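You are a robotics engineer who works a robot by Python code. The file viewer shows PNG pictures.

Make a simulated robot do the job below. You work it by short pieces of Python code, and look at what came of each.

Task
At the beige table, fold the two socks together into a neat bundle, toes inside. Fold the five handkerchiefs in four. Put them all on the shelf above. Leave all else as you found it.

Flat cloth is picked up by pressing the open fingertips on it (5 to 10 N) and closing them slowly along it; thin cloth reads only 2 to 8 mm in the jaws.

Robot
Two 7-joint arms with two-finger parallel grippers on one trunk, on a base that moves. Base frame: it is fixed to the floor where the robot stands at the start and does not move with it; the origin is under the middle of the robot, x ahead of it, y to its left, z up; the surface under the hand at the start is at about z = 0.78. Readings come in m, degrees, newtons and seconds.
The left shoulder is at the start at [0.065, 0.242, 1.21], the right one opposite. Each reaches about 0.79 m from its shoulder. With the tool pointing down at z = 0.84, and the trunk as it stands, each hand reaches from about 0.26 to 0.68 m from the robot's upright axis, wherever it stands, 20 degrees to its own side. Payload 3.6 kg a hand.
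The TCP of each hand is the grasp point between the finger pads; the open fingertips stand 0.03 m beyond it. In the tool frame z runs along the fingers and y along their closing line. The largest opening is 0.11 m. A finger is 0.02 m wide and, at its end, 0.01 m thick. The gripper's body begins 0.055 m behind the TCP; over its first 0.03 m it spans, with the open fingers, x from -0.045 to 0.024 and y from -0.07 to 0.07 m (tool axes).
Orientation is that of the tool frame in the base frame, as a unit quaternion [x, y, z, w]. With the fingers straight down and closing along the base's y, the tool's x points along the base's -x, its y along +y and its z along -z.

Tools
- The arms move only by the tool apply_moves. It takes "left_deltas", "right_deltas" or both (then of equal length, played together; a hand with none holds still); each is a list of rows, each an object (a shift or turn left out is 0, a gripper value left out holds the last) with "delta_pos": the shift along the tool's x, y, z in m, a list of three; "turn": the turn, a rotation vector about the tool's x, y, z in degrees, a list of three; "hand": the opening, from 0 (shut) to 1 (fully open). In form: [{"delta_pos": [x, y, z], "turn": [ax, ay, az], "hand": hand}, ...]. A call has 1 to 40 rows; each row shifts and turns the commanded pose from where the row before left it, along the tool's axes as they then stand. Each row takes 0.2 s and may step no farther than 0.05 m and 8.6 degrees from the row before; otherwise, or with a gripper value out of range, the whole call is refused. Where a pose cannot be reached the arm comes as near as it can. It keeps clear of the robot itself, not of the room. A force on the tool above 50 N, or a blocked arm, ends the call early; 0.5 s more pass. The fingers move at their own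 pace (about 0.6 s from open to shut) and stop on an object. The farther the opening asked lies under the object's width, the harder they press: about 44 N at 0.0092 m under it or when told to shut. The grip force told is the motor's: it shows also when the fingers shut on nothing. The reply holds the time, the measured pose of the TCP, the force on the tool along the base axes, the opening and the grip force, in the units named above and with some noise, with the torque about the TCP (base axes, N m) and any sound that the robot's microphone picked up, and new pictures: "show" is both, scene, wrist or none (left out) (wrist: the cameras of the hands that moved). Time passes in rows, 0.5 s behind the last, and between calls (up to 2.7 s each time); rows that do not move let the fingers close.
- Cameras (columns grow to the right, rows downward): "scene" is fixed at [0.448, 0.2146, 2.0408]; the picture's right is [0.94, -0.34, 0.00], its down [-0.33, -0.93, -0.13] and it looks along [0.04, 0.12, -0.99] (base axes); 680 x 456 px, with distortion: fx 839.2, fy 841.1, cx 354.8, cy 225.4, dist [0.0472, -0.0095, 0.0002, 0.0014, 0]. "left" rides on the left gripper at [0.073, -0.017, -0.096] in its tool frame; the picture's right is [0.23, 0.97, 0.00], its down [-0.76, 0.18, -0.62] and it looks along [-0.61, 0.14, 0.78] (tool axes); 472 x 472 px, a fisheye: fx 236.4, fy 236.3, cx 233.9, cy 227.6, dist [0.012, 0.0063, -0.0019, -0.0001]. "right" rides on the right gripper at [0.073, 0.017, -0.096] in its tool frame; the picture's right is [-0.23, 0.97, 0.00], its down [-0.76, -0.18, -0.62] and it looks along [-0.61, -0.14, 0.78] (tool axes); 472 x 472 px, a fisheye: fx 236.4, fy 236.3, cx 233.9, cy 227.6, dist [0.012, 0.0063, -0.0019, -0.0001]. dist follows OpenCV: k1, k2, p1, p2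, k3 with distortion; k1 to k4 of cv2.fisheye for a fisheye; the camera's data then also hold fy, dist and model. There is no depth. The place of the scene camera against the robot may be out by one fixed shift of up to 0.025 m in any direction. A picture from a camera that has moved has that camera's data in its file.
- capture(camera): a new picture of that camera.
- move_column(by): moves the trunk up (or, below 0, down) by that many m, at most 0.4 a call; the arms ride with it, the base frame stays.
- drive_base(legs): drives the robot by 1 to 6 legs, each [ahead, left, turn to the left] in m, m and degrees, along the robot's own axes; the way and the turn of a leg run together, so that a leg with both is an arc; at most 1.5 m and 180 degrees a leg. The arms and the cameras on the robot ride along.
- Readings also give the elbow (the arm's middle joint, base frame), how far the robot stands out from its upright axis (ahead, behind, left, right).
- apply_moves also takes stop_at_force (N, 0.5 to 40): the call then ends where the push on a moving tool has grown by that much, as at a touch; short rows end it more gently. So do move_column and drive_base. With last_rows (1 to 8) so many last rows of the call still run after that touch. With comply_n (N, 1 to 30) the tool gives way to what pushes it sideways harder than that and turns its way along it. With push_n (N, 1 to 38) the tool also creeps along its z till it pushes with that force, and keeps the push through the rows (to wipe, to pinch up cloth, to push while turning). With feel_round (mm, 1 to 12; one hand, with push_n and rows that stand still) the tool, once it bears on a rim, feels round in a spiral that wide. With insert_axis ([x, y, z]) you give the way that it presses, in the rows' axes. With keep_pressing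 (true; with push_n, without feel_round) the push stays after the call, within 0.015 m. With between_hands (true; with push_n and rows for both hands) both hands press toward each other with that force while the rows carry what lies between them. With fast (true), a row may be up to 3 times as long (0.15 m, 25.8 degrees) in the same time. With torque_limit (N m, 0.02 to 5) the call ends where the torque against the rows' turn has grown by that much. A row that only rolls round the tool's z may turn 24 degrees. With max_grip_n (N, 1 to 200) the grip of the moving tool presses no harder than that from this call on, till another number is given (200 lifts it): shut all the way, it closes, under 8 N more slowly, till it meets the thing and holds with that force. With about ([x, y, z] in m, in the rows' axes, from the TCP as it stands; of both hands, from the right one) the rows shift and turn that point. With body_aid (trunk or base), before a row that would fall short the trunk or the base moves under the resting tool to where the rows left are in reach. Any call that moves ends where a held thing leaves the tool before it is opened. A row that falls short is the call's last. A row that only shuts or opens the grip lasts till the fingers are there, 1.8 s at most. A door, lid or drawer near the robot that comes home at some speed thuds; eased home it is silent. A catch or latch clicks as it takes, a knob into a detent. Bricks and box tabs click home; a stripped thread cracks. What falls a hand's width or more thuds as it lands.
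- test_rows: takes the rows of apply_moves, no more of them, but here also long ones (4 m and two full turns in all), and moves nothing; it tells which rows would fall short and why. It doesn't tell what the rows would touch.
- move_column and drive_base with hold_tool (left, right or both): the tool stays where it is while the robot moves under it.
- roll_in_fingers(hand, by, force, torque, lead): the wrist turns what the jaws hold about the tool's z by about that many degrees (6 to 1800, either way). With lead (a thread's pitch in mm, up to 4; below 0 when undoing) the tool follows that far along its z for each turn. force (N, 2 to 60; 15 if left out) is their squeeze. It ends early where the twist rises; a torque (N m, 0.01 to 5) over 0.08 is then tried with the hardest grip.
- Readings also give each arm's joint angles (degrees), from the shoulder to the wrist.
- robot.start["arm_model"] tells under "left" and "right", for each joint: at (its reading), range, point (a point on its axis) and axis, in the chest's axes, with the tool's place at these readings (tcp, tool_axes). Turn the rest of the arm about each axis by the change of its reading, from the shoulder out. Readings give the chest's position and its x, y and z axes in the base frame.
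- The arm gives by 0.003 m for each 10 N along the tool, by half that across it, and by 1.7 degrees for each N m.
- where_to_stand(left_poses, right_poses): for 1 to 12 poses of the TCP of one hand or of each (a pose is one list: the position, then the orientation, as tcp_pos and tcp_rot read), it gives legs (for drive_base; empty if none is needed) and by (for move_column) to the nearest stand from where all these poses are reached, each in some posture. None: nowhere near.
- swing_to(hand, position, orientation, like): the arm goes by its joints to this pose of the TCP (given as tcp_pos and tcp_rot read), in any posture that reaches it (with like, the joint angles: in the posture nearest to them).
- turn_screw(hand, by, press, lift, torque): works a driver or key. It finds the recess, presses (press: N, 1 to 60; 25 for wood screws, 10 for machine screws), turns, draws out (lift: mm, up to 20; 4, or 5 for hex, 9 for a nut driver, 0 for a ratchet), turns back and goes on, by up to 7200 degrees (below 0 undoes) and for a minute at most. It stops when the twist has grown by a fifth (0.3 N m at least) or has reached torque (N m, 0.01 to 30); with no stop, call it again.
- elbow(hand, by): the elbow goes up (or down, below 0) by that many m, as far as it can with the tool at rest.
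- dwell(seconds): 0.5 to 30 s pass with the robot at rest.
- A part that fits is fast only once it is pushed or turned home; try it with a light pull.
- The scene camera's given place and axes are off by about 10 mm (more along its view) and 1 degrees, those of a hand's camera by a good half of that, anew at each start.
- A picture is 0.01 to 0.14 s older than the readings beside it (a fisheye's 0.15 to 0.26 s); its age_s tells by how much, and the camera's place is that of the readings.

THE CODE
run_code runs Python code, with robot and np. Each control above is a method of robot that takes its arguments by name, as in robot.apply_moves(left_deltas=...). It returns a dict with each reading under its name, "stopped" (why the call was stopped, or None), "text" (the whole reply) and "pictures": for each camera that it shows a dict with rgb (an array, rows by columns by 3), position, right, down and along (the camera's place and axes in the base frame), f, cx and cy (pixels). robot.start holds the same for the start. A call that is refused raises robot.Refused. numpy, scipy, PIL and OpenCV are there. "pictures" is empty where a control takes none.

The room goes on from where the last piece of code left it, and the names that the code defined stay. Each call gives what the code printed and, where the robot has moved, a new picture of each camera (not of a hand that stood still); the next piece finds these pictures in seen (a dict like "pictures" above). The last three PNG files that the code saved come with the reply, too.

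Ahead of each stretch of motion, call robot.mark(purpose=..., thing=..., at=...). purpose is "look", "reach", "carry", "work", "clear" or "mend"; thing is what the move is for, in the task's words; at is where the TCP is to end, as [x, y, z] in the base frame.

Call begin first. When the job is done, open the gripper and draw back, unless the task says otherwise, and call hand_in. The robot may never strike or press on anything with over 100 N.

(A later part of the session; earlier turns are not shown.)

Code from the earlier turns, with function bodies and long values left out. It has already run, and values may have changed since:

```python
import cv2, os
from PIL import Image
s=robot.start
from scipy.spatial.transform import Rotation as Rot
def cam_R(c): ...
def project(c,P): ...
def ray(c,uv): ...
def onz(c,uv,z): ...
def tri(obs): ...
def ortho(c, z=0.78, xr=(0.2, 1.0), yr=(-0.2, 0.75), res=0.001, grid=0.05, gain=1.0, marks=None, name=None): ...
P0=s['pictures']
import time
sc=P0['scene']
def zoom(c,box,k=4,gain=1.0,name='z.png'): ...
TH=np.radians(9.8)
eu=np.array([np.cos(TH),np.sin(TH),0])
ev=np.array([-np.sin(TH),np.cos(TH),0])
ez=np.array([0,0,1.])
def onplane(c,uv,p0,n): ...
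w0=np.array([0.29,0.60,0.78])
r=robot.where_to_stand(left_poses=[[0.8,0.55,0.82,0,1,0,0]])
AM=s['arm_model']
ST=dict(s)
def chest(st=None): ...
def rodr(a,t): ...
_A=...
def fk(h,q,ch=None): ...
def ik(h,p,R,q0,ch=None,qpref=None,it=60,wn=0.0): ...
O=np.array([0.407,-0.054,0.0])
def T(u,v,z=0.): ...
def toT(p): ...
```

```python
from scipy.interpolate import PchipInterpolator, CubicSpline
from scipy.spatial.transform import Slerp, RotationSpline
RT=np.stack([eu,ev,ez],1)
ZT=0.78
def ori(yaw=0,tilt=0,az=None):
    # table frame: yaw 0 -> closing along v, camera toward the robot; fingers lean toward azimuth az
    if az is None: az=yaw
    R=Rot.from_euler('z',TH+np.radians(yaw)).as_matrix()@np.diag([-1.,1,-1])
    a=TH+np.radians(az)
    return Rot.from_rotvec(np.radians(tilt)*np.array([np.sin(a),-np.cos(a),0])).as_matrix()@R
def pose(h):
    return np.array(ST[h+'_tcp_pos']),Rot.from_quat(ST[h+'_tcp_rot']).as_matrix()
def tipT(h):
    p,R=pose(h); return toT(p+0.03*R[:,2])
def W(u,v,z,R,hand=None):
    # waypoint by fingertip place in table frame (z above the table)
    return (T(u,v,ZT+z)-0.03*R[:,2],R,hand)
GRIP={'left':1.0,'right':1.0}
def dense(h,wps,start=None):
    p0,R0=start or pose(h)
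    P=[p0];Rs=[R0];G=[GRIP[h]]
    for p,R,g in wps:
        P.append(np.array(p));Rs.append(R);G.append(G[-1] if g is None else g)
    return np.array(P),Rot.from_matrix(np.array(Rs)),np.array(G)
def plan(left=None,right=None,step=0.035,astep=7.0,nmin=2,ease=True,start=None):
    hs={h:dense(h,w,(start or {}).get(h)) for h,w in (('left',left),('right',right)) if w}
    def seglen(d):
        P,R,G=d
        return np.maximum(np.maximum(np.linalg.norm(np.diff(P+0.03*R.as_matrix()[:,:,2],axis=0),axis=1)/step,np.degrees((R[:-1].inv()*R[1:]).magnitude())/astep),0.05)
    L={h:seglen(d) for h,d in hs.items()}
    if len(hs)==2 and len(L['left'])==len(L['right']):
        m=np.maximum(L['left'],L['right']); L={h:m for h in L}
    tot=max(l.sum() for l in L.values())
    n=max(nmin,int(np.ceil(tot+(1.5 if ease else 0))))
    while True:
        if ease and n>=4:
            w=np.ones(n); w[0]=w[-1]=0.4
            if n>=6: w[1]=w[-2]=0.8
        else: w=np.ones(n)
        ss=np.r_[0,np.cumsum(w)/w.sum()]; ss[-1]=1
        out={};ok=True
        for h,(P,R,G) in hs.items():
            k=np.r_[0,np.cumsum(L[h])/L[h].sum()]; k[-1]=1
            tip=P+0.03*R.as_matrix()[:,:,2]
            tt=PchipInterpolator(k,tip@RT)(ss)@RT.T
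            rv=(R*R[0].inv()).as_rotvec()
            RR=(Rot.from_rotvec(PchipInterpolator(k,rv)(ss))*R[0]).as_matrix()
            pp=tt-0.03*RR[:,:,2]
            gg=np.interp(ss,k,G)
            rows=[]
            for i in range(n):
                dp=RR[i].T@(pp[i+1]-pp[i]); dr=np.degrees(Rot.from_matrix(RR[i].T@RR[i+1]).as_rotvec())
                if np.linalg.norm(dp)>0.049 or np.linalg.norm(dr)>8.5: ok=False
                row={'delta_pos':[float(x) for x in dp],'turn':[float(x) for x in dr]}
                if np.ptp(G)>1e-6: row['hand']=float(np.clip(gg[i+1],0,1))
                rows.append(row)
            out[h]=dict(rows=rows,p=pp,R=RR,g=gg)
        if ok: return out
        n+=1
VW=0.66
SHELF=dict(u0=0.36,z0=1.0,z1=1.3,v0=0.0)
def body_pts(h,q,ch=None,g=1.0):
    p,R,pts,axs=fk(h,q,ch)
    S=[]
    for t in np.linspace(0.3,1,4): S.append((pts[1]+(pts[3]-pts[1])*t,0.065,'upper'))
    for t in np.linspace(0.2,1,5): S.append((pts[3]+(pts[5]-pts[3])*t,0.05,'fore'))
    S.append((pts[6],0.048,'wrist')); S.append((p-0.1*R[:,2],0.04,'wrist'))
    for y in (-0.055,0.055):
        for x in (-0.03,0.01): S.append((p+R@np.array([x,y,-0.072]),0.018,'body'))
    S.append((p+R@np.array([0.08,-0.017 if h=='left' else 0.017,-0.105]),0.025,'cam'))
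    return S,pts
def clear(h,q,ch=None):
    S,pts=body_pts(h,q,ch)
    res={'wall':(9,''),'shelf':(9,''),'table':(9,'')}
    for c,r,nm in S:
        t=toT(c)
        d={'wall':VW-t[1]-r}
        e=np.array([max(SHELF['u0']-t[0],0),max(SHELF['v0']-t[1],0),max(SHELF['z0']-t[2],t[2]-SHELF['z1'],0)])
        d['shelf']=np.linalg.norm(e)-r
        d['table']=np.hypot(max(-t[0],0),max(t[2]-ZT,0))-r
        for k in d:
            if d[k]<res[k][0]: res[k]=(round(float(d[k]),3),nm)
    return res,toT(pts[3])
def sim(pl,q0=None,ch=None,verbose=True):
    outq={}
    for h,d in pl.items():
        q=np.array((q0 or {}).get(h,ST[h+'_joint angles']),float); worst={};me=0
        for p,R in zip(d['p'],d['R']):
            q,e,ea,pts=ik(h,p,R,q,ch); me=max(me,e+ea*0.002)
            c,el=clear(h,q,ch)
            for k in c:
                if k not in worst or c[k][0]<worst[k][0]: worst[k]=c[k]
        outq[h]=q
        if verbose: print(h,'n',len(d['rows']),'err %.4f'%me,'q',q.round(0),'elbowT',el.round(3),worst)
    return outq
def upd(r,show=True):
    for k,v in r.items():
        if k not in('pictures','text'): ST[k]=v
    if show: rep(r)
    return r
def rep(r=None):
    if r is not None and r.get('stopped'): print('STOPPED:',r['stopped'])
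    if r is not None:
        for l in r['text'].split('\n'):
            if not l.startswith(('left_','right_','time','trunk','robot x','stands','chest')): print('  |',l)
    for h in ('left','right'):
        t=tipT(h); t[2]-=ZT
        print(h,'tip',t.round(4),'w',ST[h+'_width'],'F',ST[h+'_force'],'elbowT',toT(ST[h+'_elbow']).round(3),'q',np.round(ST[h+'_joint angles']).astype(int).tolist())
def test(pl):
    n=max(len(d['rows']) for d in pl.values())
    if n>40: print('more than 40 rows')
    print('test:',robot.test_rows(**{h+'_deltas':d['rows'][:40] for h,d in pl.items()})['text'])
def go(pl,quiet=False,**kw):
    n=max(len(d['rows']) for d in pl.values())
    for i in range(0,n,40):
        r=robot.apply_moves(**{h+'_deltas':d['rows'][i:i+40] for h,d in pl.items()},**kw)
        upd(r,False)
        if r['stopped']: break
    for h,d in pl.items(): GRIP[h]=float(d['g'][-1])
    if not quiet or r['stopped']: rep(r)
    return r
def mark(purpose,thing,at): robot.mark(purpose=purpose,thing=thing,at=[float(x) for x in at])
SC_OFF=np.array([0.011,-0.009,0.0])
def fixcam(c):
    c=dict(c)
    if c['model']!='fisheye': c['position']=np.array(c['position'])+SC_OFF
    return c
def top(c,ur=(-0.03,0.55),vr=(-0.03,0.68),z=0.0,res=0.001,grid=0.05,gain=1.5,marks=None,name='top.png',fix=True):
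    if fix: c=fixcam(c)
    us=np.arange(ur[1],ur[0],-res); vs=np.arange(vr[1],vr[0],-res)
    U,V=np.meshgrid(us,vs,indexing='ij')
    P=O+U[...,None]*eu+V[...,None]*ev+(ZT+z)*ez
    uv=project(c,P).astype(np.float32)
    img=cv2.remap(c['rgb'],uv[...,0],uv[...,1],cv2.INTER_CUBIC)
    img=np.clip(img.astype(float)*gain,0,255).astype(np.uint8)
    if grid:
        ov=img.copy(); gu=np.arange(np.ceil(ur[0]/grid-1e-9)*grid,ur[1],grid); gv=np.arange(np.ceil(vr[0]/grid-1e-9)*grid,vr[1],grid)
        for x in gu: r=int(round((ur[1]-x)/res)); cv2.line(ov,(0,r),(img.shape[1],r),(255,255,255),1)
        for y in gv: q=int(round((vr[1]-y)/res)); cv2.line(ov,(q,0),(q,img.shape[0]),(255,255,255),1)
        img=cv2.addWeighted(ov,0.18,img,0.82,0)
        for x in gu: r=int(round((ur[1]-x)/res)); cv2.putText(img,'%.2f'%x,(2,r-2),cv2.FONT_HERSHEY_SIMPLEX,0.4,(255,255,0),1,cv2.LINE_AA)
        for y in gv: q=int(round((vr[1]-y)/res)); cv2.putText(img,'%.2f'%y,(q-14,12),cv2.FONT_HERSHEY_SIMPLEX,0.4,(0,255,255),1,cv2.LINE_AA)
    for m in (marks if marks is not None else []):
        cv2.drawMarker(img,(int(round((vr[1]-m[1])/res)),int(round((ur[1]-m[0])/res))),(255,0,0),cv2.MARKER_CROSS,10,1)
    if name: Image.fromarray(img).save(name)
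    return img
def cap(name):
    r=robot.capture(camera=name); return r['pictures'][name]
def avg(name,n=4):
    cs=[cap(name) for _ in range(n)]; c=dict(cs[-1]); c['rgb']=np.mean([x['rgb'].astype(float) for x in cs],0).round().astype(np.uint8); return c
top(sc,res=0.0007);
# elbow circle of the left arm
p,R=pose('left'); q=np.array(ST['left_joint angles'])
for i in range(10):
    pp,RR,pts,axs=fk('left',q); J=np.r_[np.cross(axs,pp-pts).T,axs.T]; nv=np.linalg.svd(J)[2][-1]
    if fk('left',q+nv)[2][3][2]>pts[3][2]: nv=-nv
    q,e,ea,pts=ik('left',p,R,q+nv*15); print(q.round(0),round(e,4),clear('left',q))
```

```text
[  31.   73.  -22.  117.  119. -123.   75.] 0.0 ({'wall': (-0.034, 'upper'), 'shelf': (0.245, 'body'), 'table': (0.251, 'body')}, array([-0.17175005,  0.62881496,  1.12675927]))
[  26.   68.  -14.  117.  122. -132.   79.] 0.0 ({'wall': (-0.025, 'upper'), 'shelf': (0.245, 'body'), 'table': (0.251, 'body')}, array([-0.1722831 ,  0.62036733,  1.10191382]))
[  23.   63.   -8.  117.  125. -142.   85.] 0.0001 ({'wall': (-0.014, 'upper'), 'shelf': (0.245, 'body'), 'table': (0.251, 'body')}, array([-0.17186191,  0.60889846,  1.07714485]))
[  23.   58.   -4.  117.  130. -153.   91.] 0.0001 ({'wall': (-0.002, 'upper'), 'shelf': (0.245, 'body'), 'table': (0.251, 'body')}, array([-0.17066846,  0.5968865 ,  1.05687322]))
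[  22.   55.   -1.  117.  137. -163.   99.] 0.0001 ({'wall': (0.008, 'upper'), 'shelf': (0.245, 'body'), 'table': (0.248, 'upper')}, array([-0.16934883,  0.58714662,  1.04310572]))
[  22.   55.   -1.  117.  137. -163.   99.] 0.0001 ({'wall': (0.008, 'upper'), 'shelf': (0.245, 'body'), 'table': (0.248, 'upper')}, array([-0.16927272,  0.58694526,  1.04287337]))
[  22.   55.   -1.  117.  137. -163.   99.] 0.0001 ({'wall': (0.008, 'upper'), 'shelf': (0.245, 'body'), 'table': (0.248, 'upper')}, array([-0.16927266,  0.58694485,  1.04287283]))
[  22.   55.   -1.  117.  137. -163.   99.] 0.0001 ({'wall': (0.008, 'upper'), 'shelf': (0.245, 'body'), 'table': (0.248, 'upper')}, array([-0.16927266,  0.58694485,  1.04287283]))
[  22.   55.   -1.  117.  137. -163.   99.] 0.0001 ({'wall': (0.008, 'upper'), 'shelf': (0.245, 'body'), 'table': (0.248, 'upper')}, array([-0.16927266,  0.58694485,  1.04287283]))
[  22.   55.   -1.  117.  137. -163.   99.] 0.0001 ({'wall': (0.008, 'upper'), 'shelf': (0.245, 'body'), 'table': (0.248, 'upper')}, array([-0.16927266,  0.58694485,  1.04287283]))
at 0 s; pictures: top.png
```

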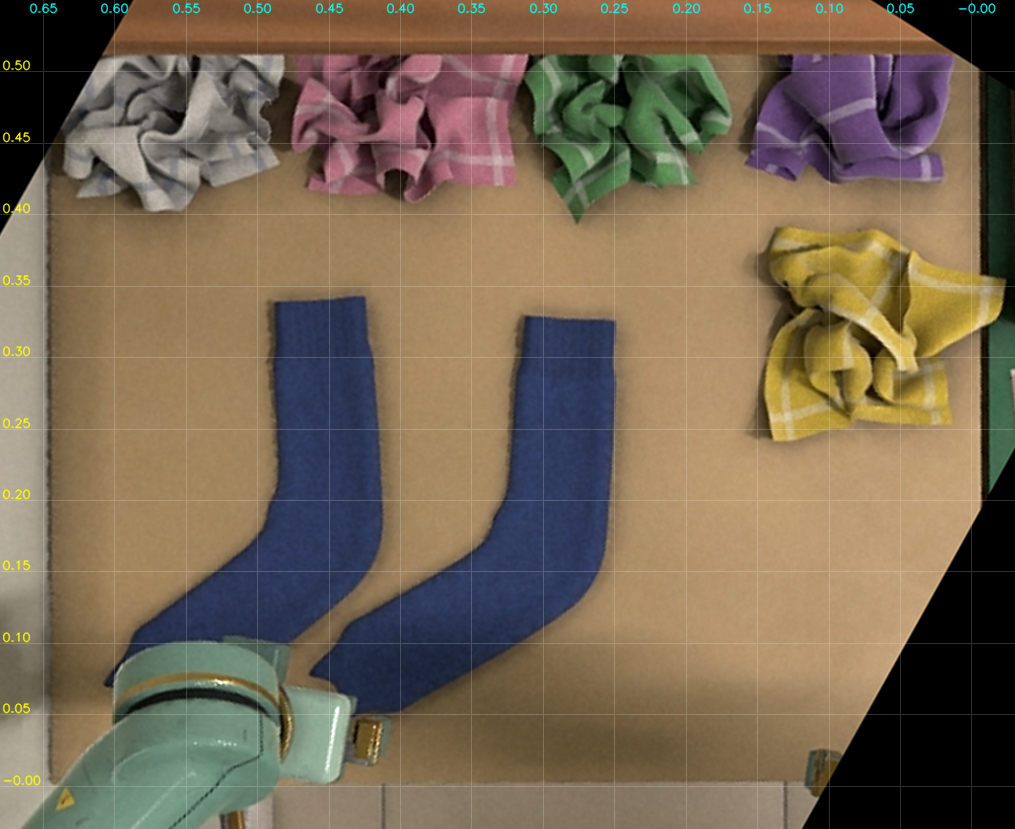

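```python
print(tipT('left'),tipT('right'))
pl=plan(left=[W(0.12,0.40,0.12,ori(0,20))],right=[W(0.10,0.02,0.32,ori(20,70))])
sim(pl); sim(pl,q0={'left':[23,58,-4,117,130,-153,91]}); test(pl)
def family(h,p,R,ch=None,n=60,seed=0):
    rs=np.random.RandomState(seed); rng=_A[h]['rng']; out=[]
    for i in range(n):
        q,e,ea,pts=ik(h,p,R,rs.uniform(rng[:,0],rng[:,1]),ch,it=50)
        if e<1e-3 and ea<0.3: out.append((q,toT(pts[3])))
    out.sort(key=lambda x:x[1][2]); return out
def chest_at(u,v,hd,dz=0,dx=0,pitch=7.2):
    Rz=Rot.from_euler('z',TH+np.radians(hd)).as_matrix()
    return T(u,v,1.2125+dz)+Rz@np.array([0.0468+dx,0,0]),Rz@Rot.from_euler('y',pitch,degrees=True).as_matrix()
ch=chest_at(-0.30,0.12,0)
for yaw in (0,-90,90):
    p,R,_=W(0.31,0.455,0.0,ori(yaw,0))
    print('yaw',yaw)
    f=family('left',p,R,ch)
    for q,el in f[::max(1,len(f)//6)]: print(q.round(0),el.round(3))
```

```text
[0.05885284 0.45751885 0.9467003 ] [0.01542778 0.07651062 0.98230078]
left n 13 err 0.0002 q [  31.   64.  -31.  120.   83. -102.   82.] elbowT [-0.158  0.605  1.082] {'wall': (-0.039, 'upper'), 'shelf': (0.229, 'body'), 'table': (0.194, 'body')}
right n 13 err 0.1385 q [ 152.   -5. -146.  139. -163.   71.  -33.] elbowT [-0.168 -0.117  1.45 ] {'wall': (0.509, 'body'), 'shelf': (0.287, 'body'), 'table': (0.276, 'cam')}
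left n 13 err 0.0002 q [  19.   20.    8.  120.   80. -149.   72.] elbowT [-0.181  0.446  0.931] {'wall': (-0.002, 'upper'), 'shelf': (0.229, 'body'), 'table': (0.171, 'upper')}
right n 13 err 0.1385 q [ 152.   -5. -146.  139. -163.   71.  -33.] elbowT [-0.168 -0.117  1.45 ] {'wall': (0.509, 'body'), 'shelf': (0.287, 'body'), 'table': (0.276, 'cam')}
test: right hand would fall short: row 11, 12, 13 (row 11: joint 5 at its end (1 is at the shoulder); short by 0.011 m and 7.0 degrees; another posture of the arm reaches the last pose; with body_aid the robot looks for a place from which the rows are in reach)
yaw 0
[  60.    8.    6.   34.   34. -105.   24.] [0.028 0.407 1.045]
[  61.    4.   21.   34.   18. -104.   18.] [0.032 0.391 1.047]
[ 65.  -3.  49.  34. -12. -99.   8.] [0.041 0.366 1.061]
[ 67.  -4.  56.  34. 103.  97. 127.] [0.044 0.362 1.066]
[ 79.  -7.  99.  34.  68.  81. 128.] [0.061 0.352 1.106]
[ 86.  -4. 129.  34. -99. -70.  -7.] [0.07  0.364 1.134]
yaw -90
[  59.   10.   -3.   34.   42. -105.  -64.] [0.027 0.416 1.045]
[  60.   13.  -12.   34.   50. -104.  -62.] [0.026 0.426 1.047]
[  61.   16.  -21.   34.   58. -103.  -59.] [0.026 0.435 1.051]
[  64.   21.  -43.   34. -163.   97.   64.] [0.028 0.453 1.065]
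[ 72.  -7.  77.  34. -42. -89. -91.] [0.053 0.352 1.085]
[  87.   21. -133.   34.  -72.   68.   77.] [0.056 0.456 1.139]
yaw 90
[  59.    9.    1.   34.  151.  105. -131.] [0.027 0.411 1.045]
[  60.   12.  -10.   34.  163.  104. -127.] [0.026 0.424 1.047]
[  64.   21.  -43.   34. -163.   97. -116.] [0.028 0.453 1.065]
[  65.   21.  -46.   34. -160.   96. -115.] [0.028 0.455 1.067]
[ 70.  -6.  69.  34. -33. -92.  91.] [0.05  0.355 1.077]
[  84.   23. -120.   34.  134.  -71.  117.] [0.052 0.463 1.13 ]
[  90.   19. -146.   34.  -57.   64. -105.] [0.061 0.446 1.147]
at 0 s; pictures: scene
```

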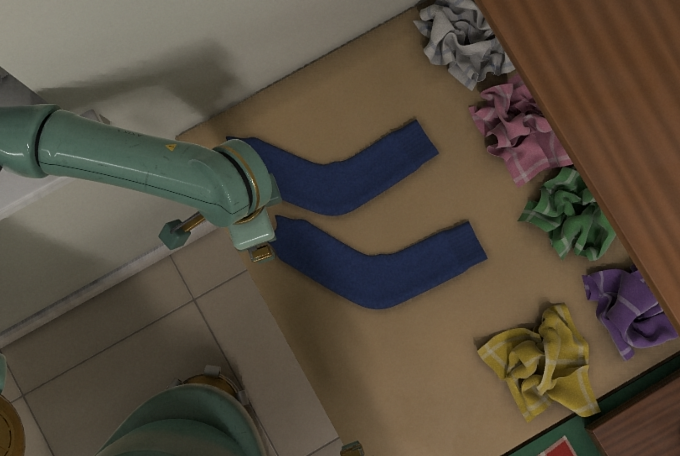

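```python
for (u,v,z,yaw,t) in [(0.18,0.0,0.25,20,65),(0.20,0.02,0.25,25,65),(0.2,0.05,0.25,30,65),(0.2,-0.02,0.25,15,65)]:
    pl=plan(right=[W(u,v,z,ori(yaw,t))]); sim(pl); test(pl)
print(toT(onz(sc,[(587,427),(680,368),(620,455)],0.78)))
for z in (0.9,1.0,1.1): print(toT(onz(sc,[(587,427),(680,368),(605,455)],z)).round(3).tolist())
```

```text
right n 12 err 0.0962 q [ 108.   30. -119.  116. -163.   57.  -93.] elbowT [-0.115 -0.306  1.25 ] {'wall': (0.509, 'body'), 'shelf': (0.248, 'body'), 'table': (0.211, 'cam')}
test: right hand would fall short: row 10, 11, 12 (row 10: joint 5 at its end (1 is at the shoulder); short by 0.012 m and 5.0 degrees; another posture of the arm reaches the last pose; with body_aid the robot looks for a place from which the rows are in reach)
right n 12 err 0.0456 q [  84.   32.  -90.  108. -163.   52. -126.] elbowT [-0.126 -0.314  1.146] {'wall': (0.509, 'body'), 'shelf': (0.207, 'body'), 'table': (0.21, 'cam')}
test: right hand would fall short: row 10, 11, 12 (row 10: joint 5 at its end (1 is at the shoulder); short by 0.006 m and 3.0 degrees; another posture of the arm reaches the last pose; with body_aid the robot looks for a place from which the rows are in reach)
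right n 13 err 0.0232 q [  78.   29.  -83.  105. -163.   50. -137.] elbowT [-0.122 -0.298  1.122] {'wall': (0.509, 'body'), 'shelf': (0.189, 'body'), 'table': (0.209, 'cam')}
test: right hand would fall short: row 12, 13 (row 12: joint 5 at its end (1 is at the shoulder); short by 0.012 m and 5.0 degrees; another posture of the arm reaches the last pose; with body_aid the robot looks for a place from which the rows are in reach)
right n 12 err 0.1053 q [ 120.   21. -135.  113. -163.   56.  -72.] elbowT [-0.105 -0.264  1.31 ] {'wall': (0.509, 'body'), 'shelf': (0.234, 'body'), 'table': (0.208, 'cam')}
test: right hand would fall short: row 10, 11, 12 (row 10: joint 5 at its end (1 is at the shoulder); short by 0.013 m and 5.0 degrees; another posture of the arm reaches the last pose; with body_aid the robot looks for a place from which the rows are in reach)
[[ 0.3168076  -0.02287788  0.78      ]
 [ 0.47960896 -0.01669987  0.78      ]
 [ 0.33753465 -0.0794187   0.78      ]]
[[0.295, 0.004, 0.9], [0.442, 0.009, 0.9], [0.297, -0.038, 0.9]]
[[0.277, 0.026, 1.0], [0.411, 0.031, 1.0], [0.278, -0.012, 1.0]]
[[0.258, 0.048, 1.1], [0.38, 0.053, 1.1], [0.26, 0.014, 1.1]]
at 0 s; pictures: scene
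```

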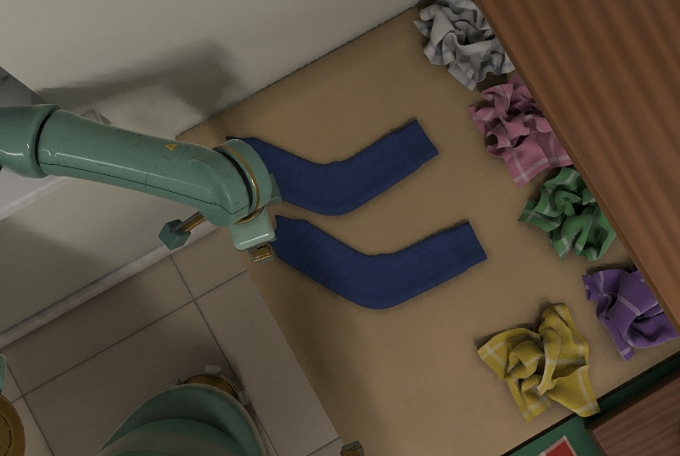

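```python
for (u,v,z,yaw,t) in [(0.13,0.08,0.25,45,65),(0.15,0.08,0.27,40,65),(0.12,0.08,0.27,50,70),(0.10,0.08,0.27,55,70)]:
    pl=plan(right=[W(u,v,z,ori(yaw,t))]); sim(pl); test(pl)
```

```text
right n 14 err 0.0001 q [  89.   34.  -97.  114. -163.   36. -129.] elbowT [-0.128 -0.322  1.167] {'wall': (0.509, 'body'), 'shelf': (0.23, 'body'), 'table': (0.21, 'cam')}
test: every row is in reach
right n 14 err 0.0007 q [  89.   32.  -93.  113. -163.   43. -130.] elbowT [-0.119 -0.312  1.169] {'wall': (0.509, 'body'), 'shelf': (0.218, 'body'), 'table': (0.23, 'cam')}
test: every row is in reach
right n 15 err 0.0000 q [  89.   37.  -96.  116. -162.   26. -127.] elbowT [-0.139 -0.335  1.168] {'wall': (0.509, 'body'), 'shelf': (0.236, 'body'), 'table': (0.216, 'cam')}
test: every row is in reach
right n 15 err 0.0000 q [  89.   40.  -97.  117. -154.   21. -134.] elbowT [-0.147 -0.345  1.172] {'wall': (0.509, 'body'), 'shelf': (0.247, 'body'), 'table': (0.216, 'cam')}
test: every row is in reach
at 0 s; pictures: scene
```

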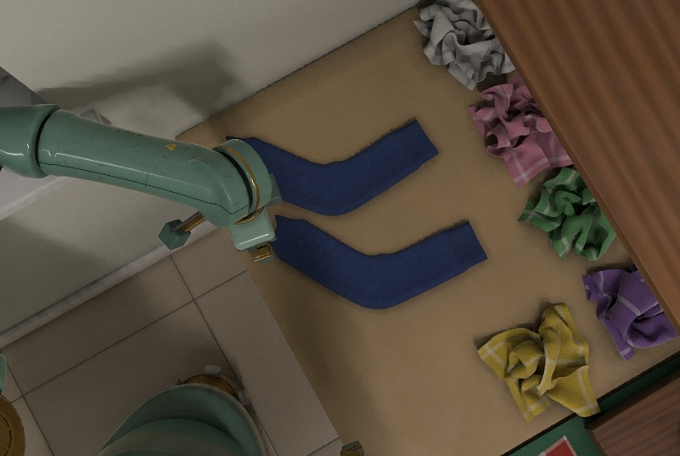

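```python
t0=time.time()
mark('reach','left sock',ST['left_tcp_pos'])
upd(robot.elbow(hand='left',by=-0.09))
print(time.time()-t0)
pl=plan(left=[W(0.12,0.42,0.14,ori(0,15),0.4)],right=[W(0.10,0.08,0.27,ori(52,70))])
sim(pl)
```

```text
STOPPED: stopped (left hand): the arm was blocked (forearm on something outside); the commanded pose is now the measured one
  | left hand out of reach, approached as far as the arm can: row 1
  | the left forearm leant on something, up to 25 N
  | stops so far: 1
  | stopped (left hand): the arm was blocked (forearm on something outside); the commanded pose is now the measured one
left tip [0.0591 0.4588 0.1679] w 0.11 F [-0.4, -0.1, 0.0] elbowT [-0.173  0.616  1.09 ] q [24, 65, -10, 117, 124, -137, 82]
right tip [0.0149 0.076  0.2026] w 0.11 F [0.0, 0.0, 0.4] elbowT [-0.066 -0.197  1.248] q [105, 8, -100, 99, -113, 97, -120]
1.4556913375854492
left n 15 err 0.0001 q [  24.   48.   -8.  116.   96. -132.   82.] elbowT [-0.162  0.561  1.017] {'wall': (-0.019, 'upper'), 'shelf': (0.219, 'body'), 'table': (0.218, 'body')}
right n 15 err 0.0000 q [  89.   39.  -97.  119. -163.   26. -128.] elbowT [-0.146 -0.343  1.169] {'wall': (0.51, 'body'), 'shelf': (0.252, 'body'), 'table': (0.216, 'cam')}
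at 1 s; pictures: scene
```

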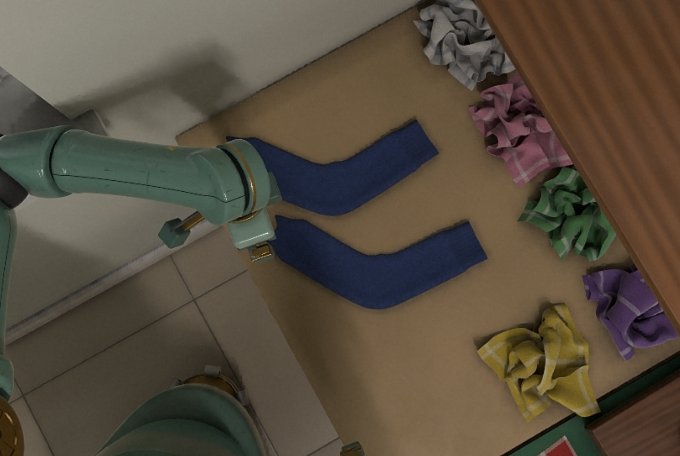

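```python
c=fixcam(avg('scene'))
zoom(c,(0,50,200,260),5,1.8,'z1.png')
for z in (0.98,1.0,1.02,1.04,1.06):
    print(z,toT(onz(fixcam(sc),[(0,217),(70,178),(0,212),(93,110),(103,119),(110,122)],z))[:,:2].round(3).tolist())
print(toT(onplane(c,[(0,67),(55,107),(72,120),(93,110)],T(0,0.655,0),ev)).round(3))
S,pts=body_pts('left',ST['left_joint angles']); print(toT(pts).round(3))
```

```text
0.98 [[-0.224, 0.598], [-0.124, 0.6], [-0.221, 0.604], [-0.058, 0.664], [-0.052, 0.648], [-0.046, 0.64]]
1.0 [[-0.218, 0.591], [-0.12, 0.593], [-0.215, 0.597], [-0.055, 0.657], [-0.049, 0.64], [-0.044, 0.632]]
1.02 [[-0.211, 0.585], [-0.116, 0.586], [-0.209, 0.59], [-0.052, 0.649], [-0.047, 0.633], [-0.041, 0.625]]
1.04 [[-0.205, 0.578], [-0.112, 0.58], [-0.203, 0.583], [-0.049, 0.641], [-0.044, 0.625], [-0.038, 0.618]]
1.06 [[-0.199, 0.571], [-0.108, 0.573], [-0.197, 0.577], [-0.046, 0.633], [-0.041, 0.617], [-0.036, 0.61]]
[[-0.084  0.655  1.219]
 [-0.083  0.655  1.068]
 [-0.083  0.655  1.007]
 [-0.054  0.655  1.004]]
[[-0.299  0.282  1.211]
 [-0.287  0.349  1.211]
 [-0.261  0.431  1.174]
 [-0.173  0.615  1.09 ]
 [-0.086  0.578  1.109]
 [ 0.058  0.458  1.168]
 [ 0.058  0.458  1.113]]
at 1 s; pictures: z1.png
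```

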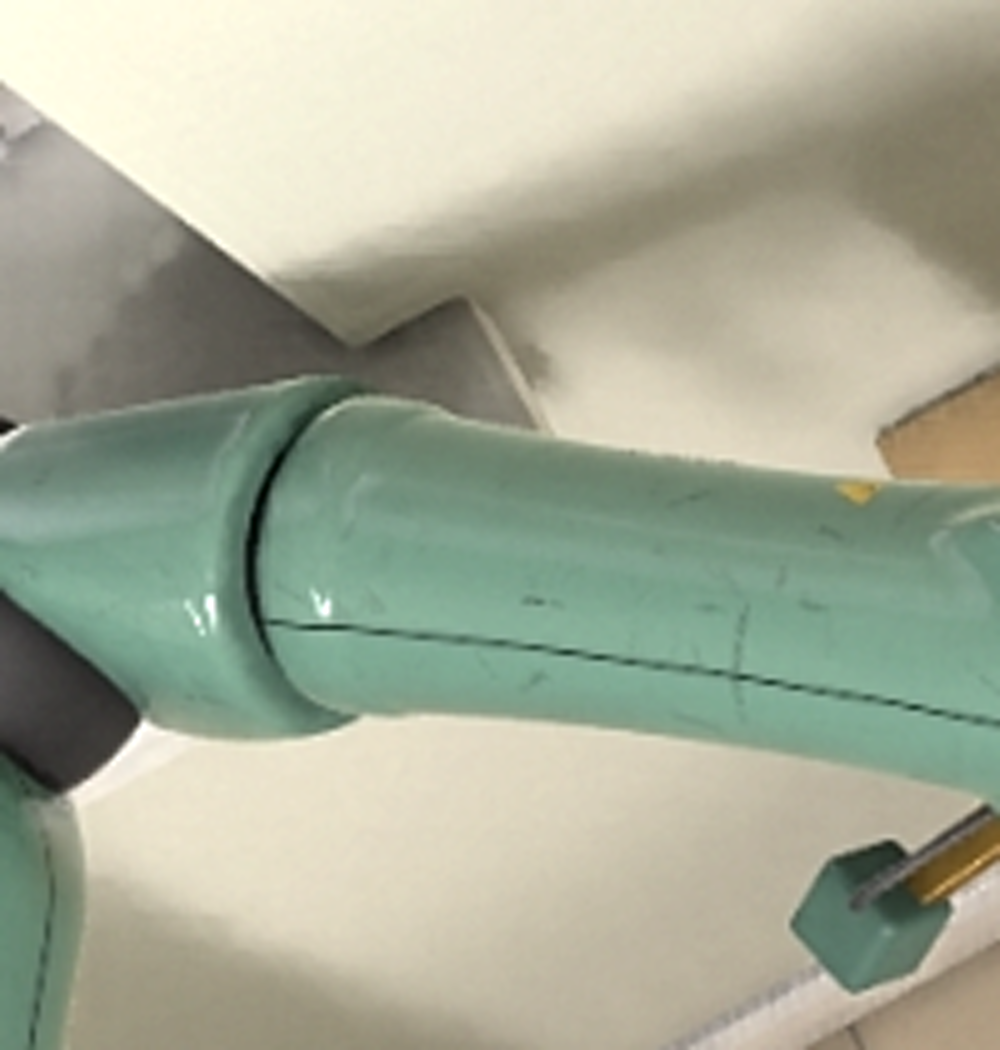

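```python
VW=0.652
def boxd(t,lo,hi): return np.linalg.norm(np.maximum(np.maximum(np.array(lo)-t,t-np.array(hi)),0))
def body_pts(h,q,ch=None,g=1.0):
    p,R,pts,axs=fk(h,q,ch)
    S=[]
    for t in np.linspace(0.3,1,4): S.append((pts[1]+(pts[3]-pts[1])*t,0.072,'upper'))
    for t,r in zip(np.linspace(0.2,1,5),(0.07,0.06,0.05,0.05,0.055)): S.append((pts[3]+(pts[5]-pts[3])*t,r,'fore'))
    S.append((pts[6],0.05,'wrist')); S.append((p-0.1*R[:,2],0.04,'wrist'))
    for y in (-0.065,0.065):
        for x in (-0.03,0.01): S.append((p+R@np.array([x,y,-0.072]),0.018,'body'))
    S.append((p+R@np.array([0.08,-0.017 if h=='left' else 0.017,-0.105]),0.025,'cam'))
    return S,pts
def clear(h,q,ch=None):
    S,pts=body_pts(h,q,ch)
    res={}
    for c,r,nm in S:
        t=toT(c)
        d={'wall':VW-t[1]-r,'sill':boxd(t,(-2,0.58,0.97),(-0.04,0.8,1.025))-r,
           'shelf':boxd(t,(SHELF['u0'],SHELF['v0'],SHELF['z0']),(2,1,SHELF['z1']))-r,
           'table':boxd(t,(0,-2,0.7),(2,1,ZT))-r,
           'box':boxd(t,(0.29,-0.4,0.7),(0.7,0.0,0.92))-r}
        for k in d:
            if k not in res or d[k]<res[k][0]: res[k]=(round(float(d[k]),3),nm)
    return res,toT(pts[3])
def baseT():
    x,y,hd=ST['robot x, y, heading']; t=toT([x,y,0]); return np.array([t[0],t[1],hd-np.degrees(TH)])
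def leg_to(u,v,hd):
    x,y,h0=ST['robot x, y, heading']; d=T(u,v)[:2]-np.array([x,y]); dh=hd+np.degrees(TH)-h0
    a=np.radians(h0+dh/2); k=1 if abs(dh)<1e-3 else np.radians(dh/2)/np.sin(np.radians(dh/2))
    return [float(k*(d[0]*np.cos(a)+d[1]*np.sin(a))),float(k*(-d[0]*np.sin(a)+d[1]*np.cos(a))),float(dh)]
mark('mend','left arm, off the window sill',np.array(ST['left_tcp_pos'])-0.1*ev)
r=upd(robot.elbow(hand='left',by=0.02))
b=baseT(); lg=leg_to(b[0],b[1]-0.10,b[2]); print(lg)
if not r['stopped']:
    upd(robot.drive_base(legs=[lg])); print(baseT(),ST['stands out'],ST['chest position'])
```

```text
| the left forearm leant on something, up to 6 N
  | stops so far: 1
left tip [0.059  0.4592 0.168 ] w 0.11 F [0.0, 0.2, 0.1] elbowT [-0.173  0.623  1.107] q [26, 69, -14, 117, 122, -131, 79]
right tip [0.0152 0.0765 0.2025] w 0.11 F [0.1, 0.1, 0.5] elbowT [-0.066 -0.197  1.248] q [105, 8, -100, 99, -113, 97, -120]
[0.017020949916603287, -0.09854078984834902, 0.0]
  | stops so far: 1
left tip [0.0589 0.3553 0.1683] w 0.11 F [-0.3, 0.0, 0.2] elbowT [-0.173  0.52   1.107] q [26, 69, -14, 117, 122, -131, 79]
right tip [ 0.0144 -0.0276  0.2027] w 0.11 F [0.0, -0.5, 0.3] elbowT [-0.067 -0.3    1.248] q [105, 8, -100, 99, -113, 97, -120]
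[-0.39499462  0.01626924 -9.7       ] [0.47, 0.29, 0.6, 0.31] [0.0623, -0.1021, 1.2133]
at 4 s; pictures: scene, right, left
```

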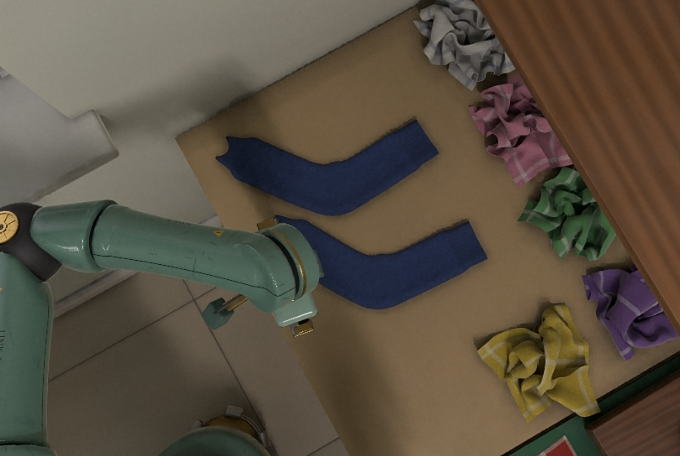

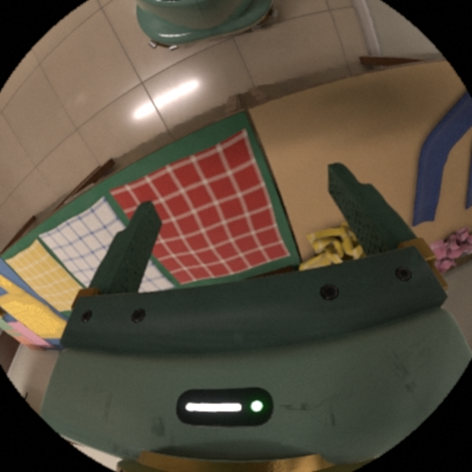

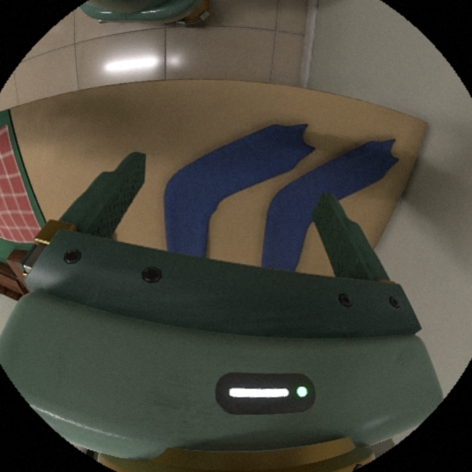

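```python
c=fixcam(seen['scene'])
for z in (1.0,1.02,1.04): print(z,toT(onz(c,[(118,153),(0,217),(93,110),(72,120),(0,67)],z))[:,:2].round(3).tolist())
for (u,v,z,t) in [(0.14,0.30,0.14,15),(0.16,0.28,0.14,20),(0.12,0.25,0.14,10)]:
    pl=plan(left=[W(u,v,z,ori(0,t),0.4)]); sim(pl)
pl=plan(right=[W(0.10,-0.02,0.27,ori(52,70))]); sim(pl)
```

```text
1.0 [[-0.053, 0.592], [-0.218, 0.591], [-0.055, 0.657], [-0.084, 0.658], [-0.132, 0.763]]
1.02 [[-0.05, 0.585], [-0.211, 0.585], [-0.052, 0.649], [-0.081, 0.65], [-0.127, 0.754]]
1.04 [[-0.047, 0.579], [-0.205, 0.578], [-0.049, 0.641], [-0.077, 0.642], [-0.123, 0.744]]
left n 5 err 0.0000 q [  31.   50.  -17.  112.   94. -127.   82.] elbowT [-0.139  0.457  1.033] {'wall': (0.062, 'upper'), 'sill': (0.025, 'upper'), 'shelf': (0.199, 'body'), 'table': (0.217, 'upper'), 'box': (0.279, 'body')}
left n 6 err 0.0000 q [  32.   45.  -17.  112.   85. -125.   80.] elbowT [-0.132  0.437  1.017] {'wall': (0.062, 'upper'), 'sill': (0.025, 'upper'), 'shelf': (0.189, 'body'), 'table': (0.199, 'upper'), 'box': (0.258, 'body')}
left n 6 err 0.0000 q [  40.   48.  -29.  114.  103. -134.   97.] elbowT [-0.112  0.442  1.041] {'wall': (0.062, 'upper'), 'sill': (0.028, 'upper'), 'shelf': (0.21, 'body'), 'table': (0.213, 'upper'), 'box': (0.247, 'body')}
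right n 15 err 0.0000 q [  89.   38.  -97.  119. -163.   26. -128.] elbowT [-0.145 -0.444  1.168] {'wall': (0.595, 'body'), 'sill': (0.53, 'body'), 'shelf': (0.273, 'body'), 'table': (0.216, 'cam'), 'box': (0.235, 'body')}
at 4 s; pictures: none, as the robot has not moved
```

```python
pl=plan(left=[W(0.12,0.27,0.165,ori(0,6),0.7),W(0.17,0.24,0.14,ori(0,20),0.4)],right=[W(0.10,-0.01,0.27,ori(52,70))])
sim(pl)
mark('look','shelf (its height, to keep clear of it)',pl['right']['p'][-1])
t0=time.time(); r=go(pl); print(time.time()-t0)
cR1=avg('right'); zoom(cR1,(0,0,472,472),2.5,1.3,'z1.png');
```

```text
left n 15 err 0.0002 q [  38.   41.  -24.  110.   84. -127.   86.] elbowT [-0.109  0.412  1.015] {'wall': (0.062, 'upper'), 'sill': (0.031, 'upper'), 'shelf': (0.179, 'body'), 'table': (0.187, 'upper'), 'box': (0.223, 'body')}
right n 15 err 0.0001 q [  87.   37.  -96.  118. -163.   28. -129.] elbowT [-0.14  -0.437  1.163] {'wall': (0.595, 'body'), 'sill': (0.53, 'body'), 'shelf': (0.269, 'body'), 'table': (0.216, 'cam'), 'box': (0.235, 'body')}
  | left joints allow a turn about the tool's z of: [260.0, -140.0]
  | right joints allow a turn about the tool's z of: [360.0, -40.0]
  | stops so far: 1
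left tip [0.1699 0.2409 0.1403] w 0.043 F [-0.4, 0.4, 0.0] elbowT [-0.108  0.416  1.016] q [38, 41, -25, 110, 85, -127, 86]
right tip [ 0.0999 -0.0092  0.2695] w 0.11 F [-0.1, 0.0, 0.4] elbowT [-0.142 -0.436  1.152] q [85, 37, -92, 119, -160, 30, -135]
4.048240900039673
at 8 s; pictures: scene, right, left, z1.png
```

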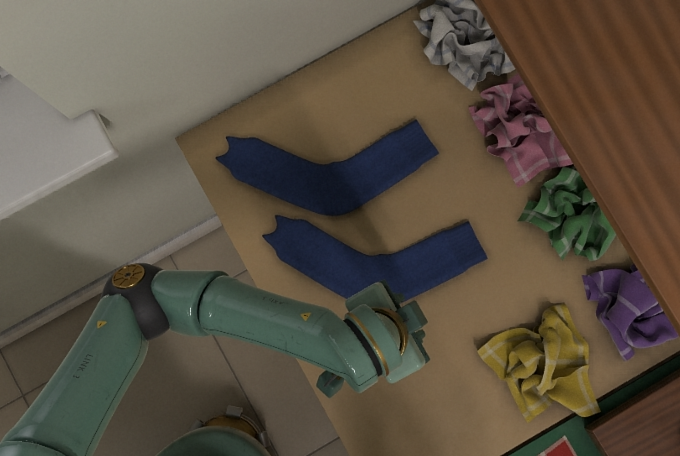

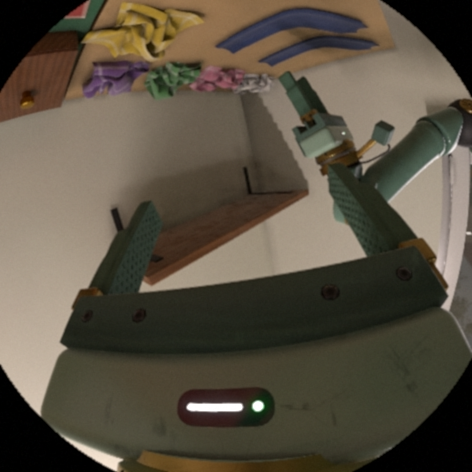

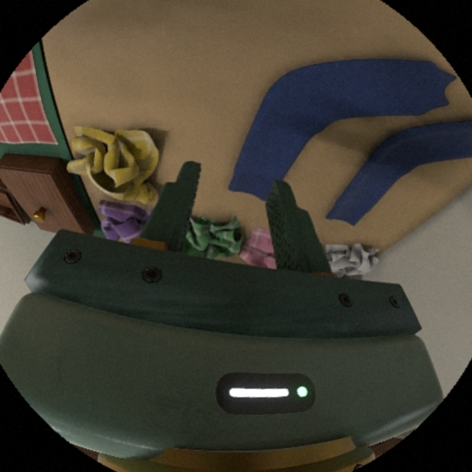

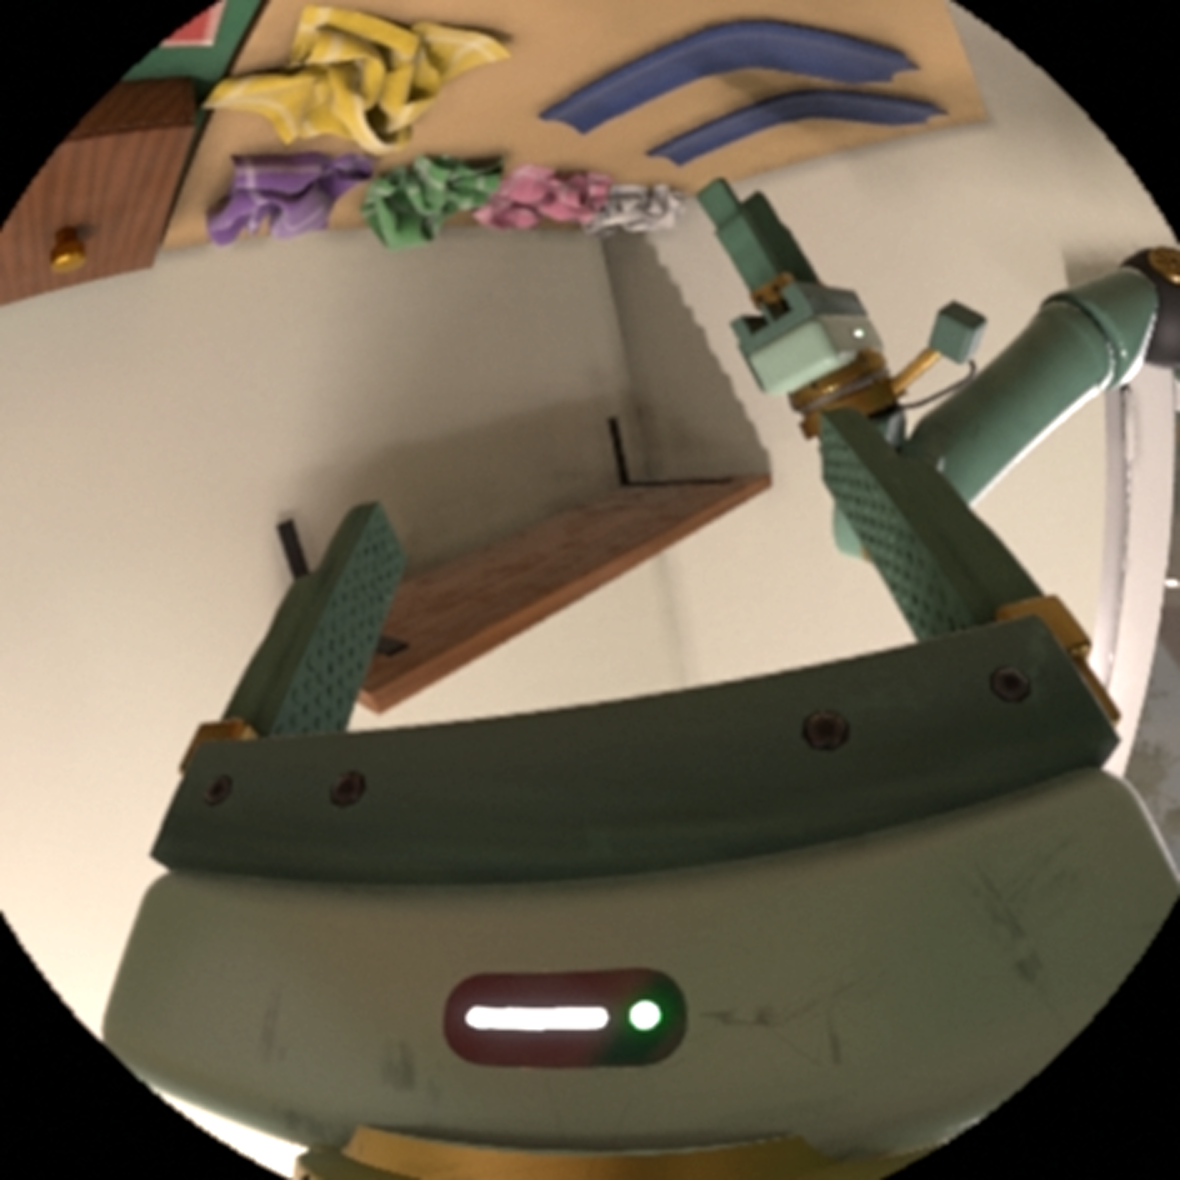

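```python
cS1=avg('scene'); cL1=avg('left')
zoom(cR1,(120,170,330,300),5,1.4,'z1.png')
top(cS1,res=0.0006,ur=(0,0.42),vr=(0.2,0.68),name='z2.png')
top(cL1,res=0.0006,ur=(0,0.42),vr=(0.2,0.68),gain=1.2,name='z3.png')
scf=fixcam(cS1)
ra=ray(scf,[(476,0),(678,335)]); n=np.cross(ra[0],ra[1])
print('front top',toT(onplane(cR1,np.array([(381,713),(771,486),(570,605)])/2.5-0.3,scf['position'],n)).round(3))
print('front bottom',toT(onplane(cR1,np.array([(369,695),(762,477)])/2.5-0.3,scf['position'],n)).round(3))
print('table back',toT(onz(cR1,np.array([(163,247),(600,232),(440,232)])/2.5-0.3,ZT)).round(3))
```

```text
front top [[0.37  0.014 1.208]
 [0.372 0.628 1.211]
 [0.371 0.212 1.209]]
front bottom [[0.375 0.012 1.193]
 [0.378 0.615 1.194]]
table back [[0.584 0.001 0.78 ]
 [0.601 0.654 0.78 ]
 [0.62  0.357 0.78 ]]
at 8 s; pictures: z1.png, z2.png, z3.png
```

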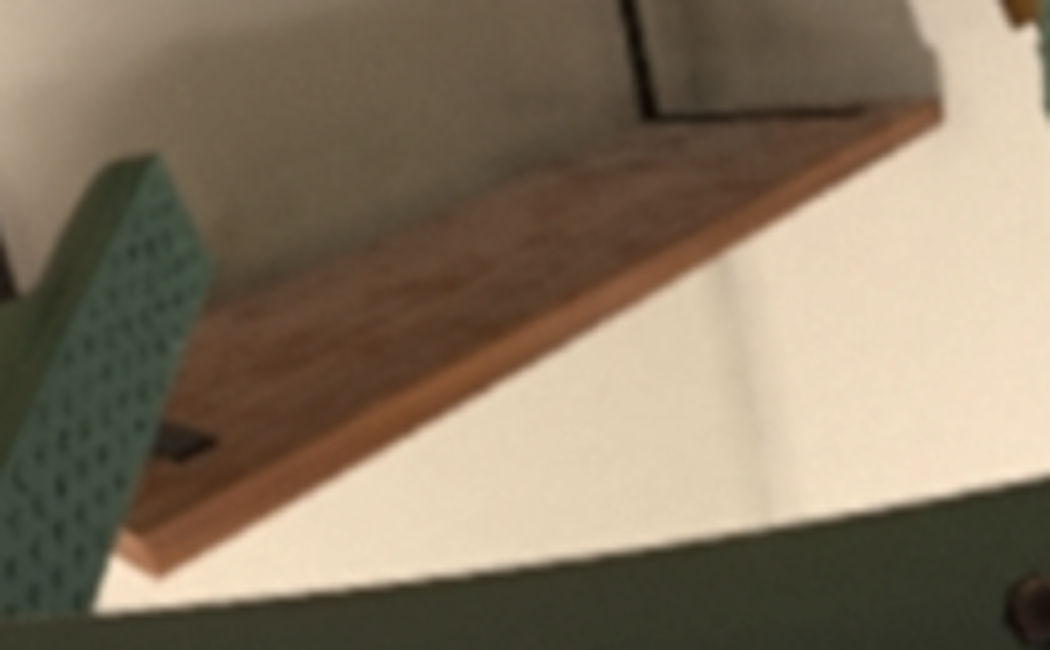

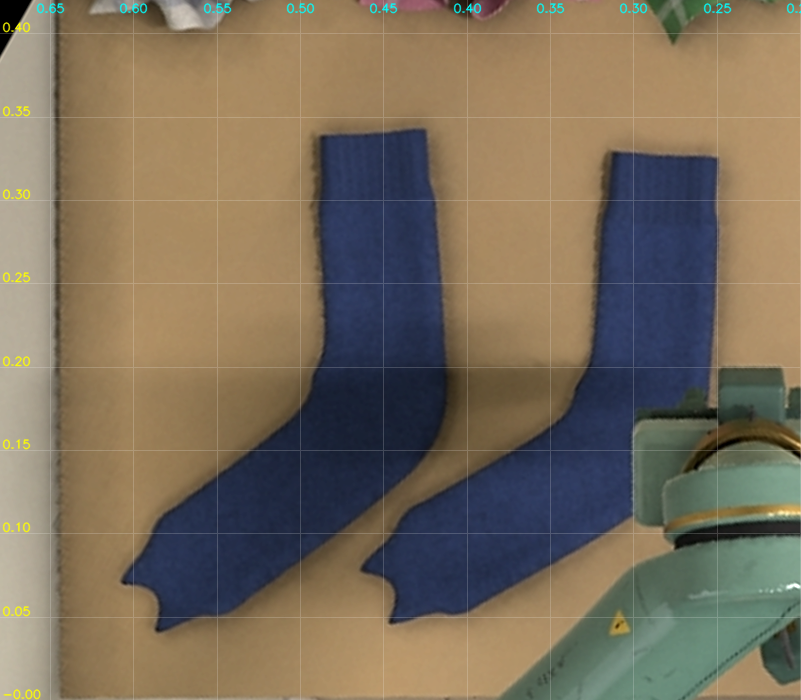

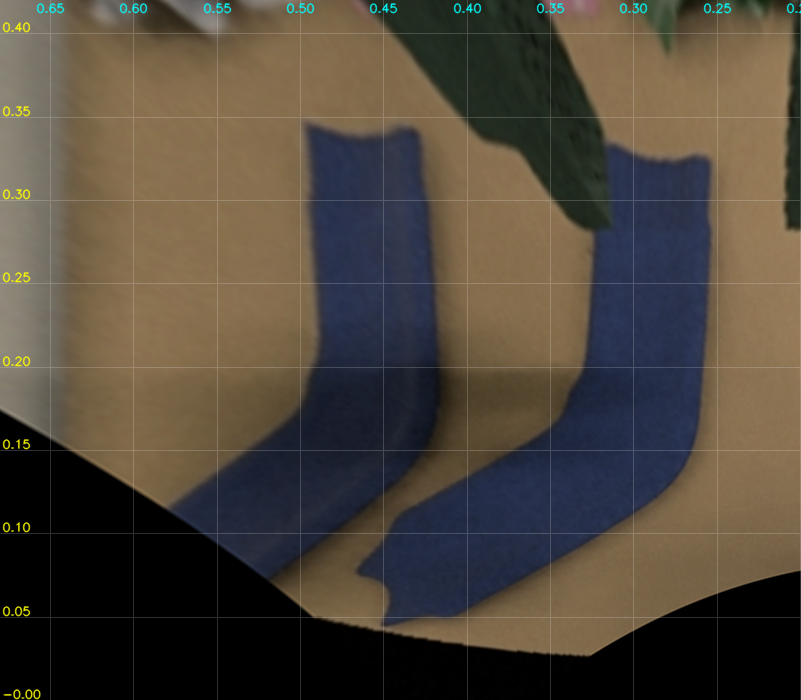

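```python
SHELF=dict(u0=0.368,z0=1.185,z1=1.212,v0=0.01)
def chest_after(u,v,hd):
    b=baseT(); cp,cR=chest(); Rz=Rot.from_euler('z',hd-b[2],degrees=True).as_matrix()
    return T(u,v)+Rz@(cp-T(b[0],b[1])),Rz@cR
ch=chest_after(-0.26,0.09,0)
p,R=pose('left'); q=np.array(ST['left_joint angles'])
for i in range(7):
    c,el=clear('left',q,ch); print(q.round(0),el.round(3),c['sill'],c['wall'],c['table'],toT(fk('left',q,ch)[0]).round(3))
    pp,RR,pts,axs=fk('left',q); J=np.r_[np.cross(axs,pp-pts).T,axs.T]; nv=np.linalg.svd(J)[2][-1]
    if fk('left',q+nv)[2][3][2]>pts[3][2]: nv=-nv
    q,e,ea,pts=ik('left',p,R,q+nv*12)
```

```text
[  38.   41.  -25.  110.   85. -127.   86.] [-0.044  0.531  1.016] (-0.023, 'upper') (0.049, 'upper') (0.168, 'upper') [0.248 0.405 0.949]
[  35.   35.  -18.  110.   84. -134.   85.] [-0.045  0.507  0.994] (0.001, 'upper') (0.073, 'upper') (0.147, 'upper') [0.249 0.404 0.949]
[  33.   29.  -12.  110.   82. -141.   83.] [-0.045  0.479  0.974] (0.029, 'upper') (0.101, 'upper') (0.128, 'upper') [0.249 0.404 0.949]
[  32.   21.   -6.  110.   80. -147.   81.] [-0.044  0.446  0.959] (0.062, 'upper') (0.134, 'upper') (0.112, 'upper') [0.249 0.404 0.949]
[  32.   14.    0.  110.   76. -153.   77.] [-0.041  0.412  0.948] (0.097, 'upper') (0.165, 'body') (0.101, 'upper') [0.249 0.404 0.949]
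[  32.    8.    5.  110.   71. -156.   72.] [-0.037  0.38   0.943] (0.13, 'upper') (0.165, 'body') (0.095, 'upper') [0.249 0.404 0.949]
[  33.    2.    9.  110.   64. -156.   65.] [-0.033  0.351  0.942] (0.156, 'fore') (0.165, 'body') (0.093, 'upper') [0.249 0.404 0.949]
at 8 s; pictures: none, as the robot has not moved
```

```python
mark('reach','left sock',T(0.25,0.40,0.95))
r=upd(robot.elbow(hand='left',by=-0.055))
ch=chest_after(-0.26,0.09,0); c,el=clear('left',ST['left_joint angles'],ch); print(c,el)
if not r['stopped'] and c['sill'][0]>0.04:
    lg=leg_to(-0.26,0.09,0); print(lg)
    upd(robot.drive_base(legs=[lg])); print(baseT(),ST['stands out'],ST['chest position'])
```

```text
| stops so far: 1
left tip [0.1697 0.241  0.1398] w 0.043 F [-0.7, 0.1, 0.0] elbowT [-0.121  0.346  0.965] q [32, 24, -8, 110, 81, -145, 82]
right tip [ 0.0999 -0.0088  0.2695] w 0.11 F [0.1, 0.1, 0.3] elbowT [-0.142 -0.436  1.152] q [84, 37, -92, 119, -160, 30, -135]
{'wall': (0.119, 'upper'), 'sill': (0.047, 'upper'), 'shelf': (0.137, 'fore'), 'table': (0.118, 'upper'), 'box': (0.335, 'body')} [-0.04509239  0.46092551  0.96491538]
[0.12848739530601017, 0.08447429255129418, 9.700000000000001]
  | stops so far: 1
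left tip [0.2595 0.4061 0.1398] w 0.043 F [-0.4, 0.4, -0.1] elbowT [-0.044  0.46   0.965] q [32, 24, -8, 110, 81, -145, 82]
right tip [0.2324 0.1485 0.2696] w 0.11 F [-0.2, -0.4, 0.2] elbowT [ 0.066 -0.314  1.152] q [84, 37, -92, 119, -160, 30, -135]
[-0.25906271  0.0923424  -0.3       ] [0.55, 0.31, 0.44, 0.47] [0.1819, 0.0029, 1.2135]
at 11 s; pictures: scene, right, left
```

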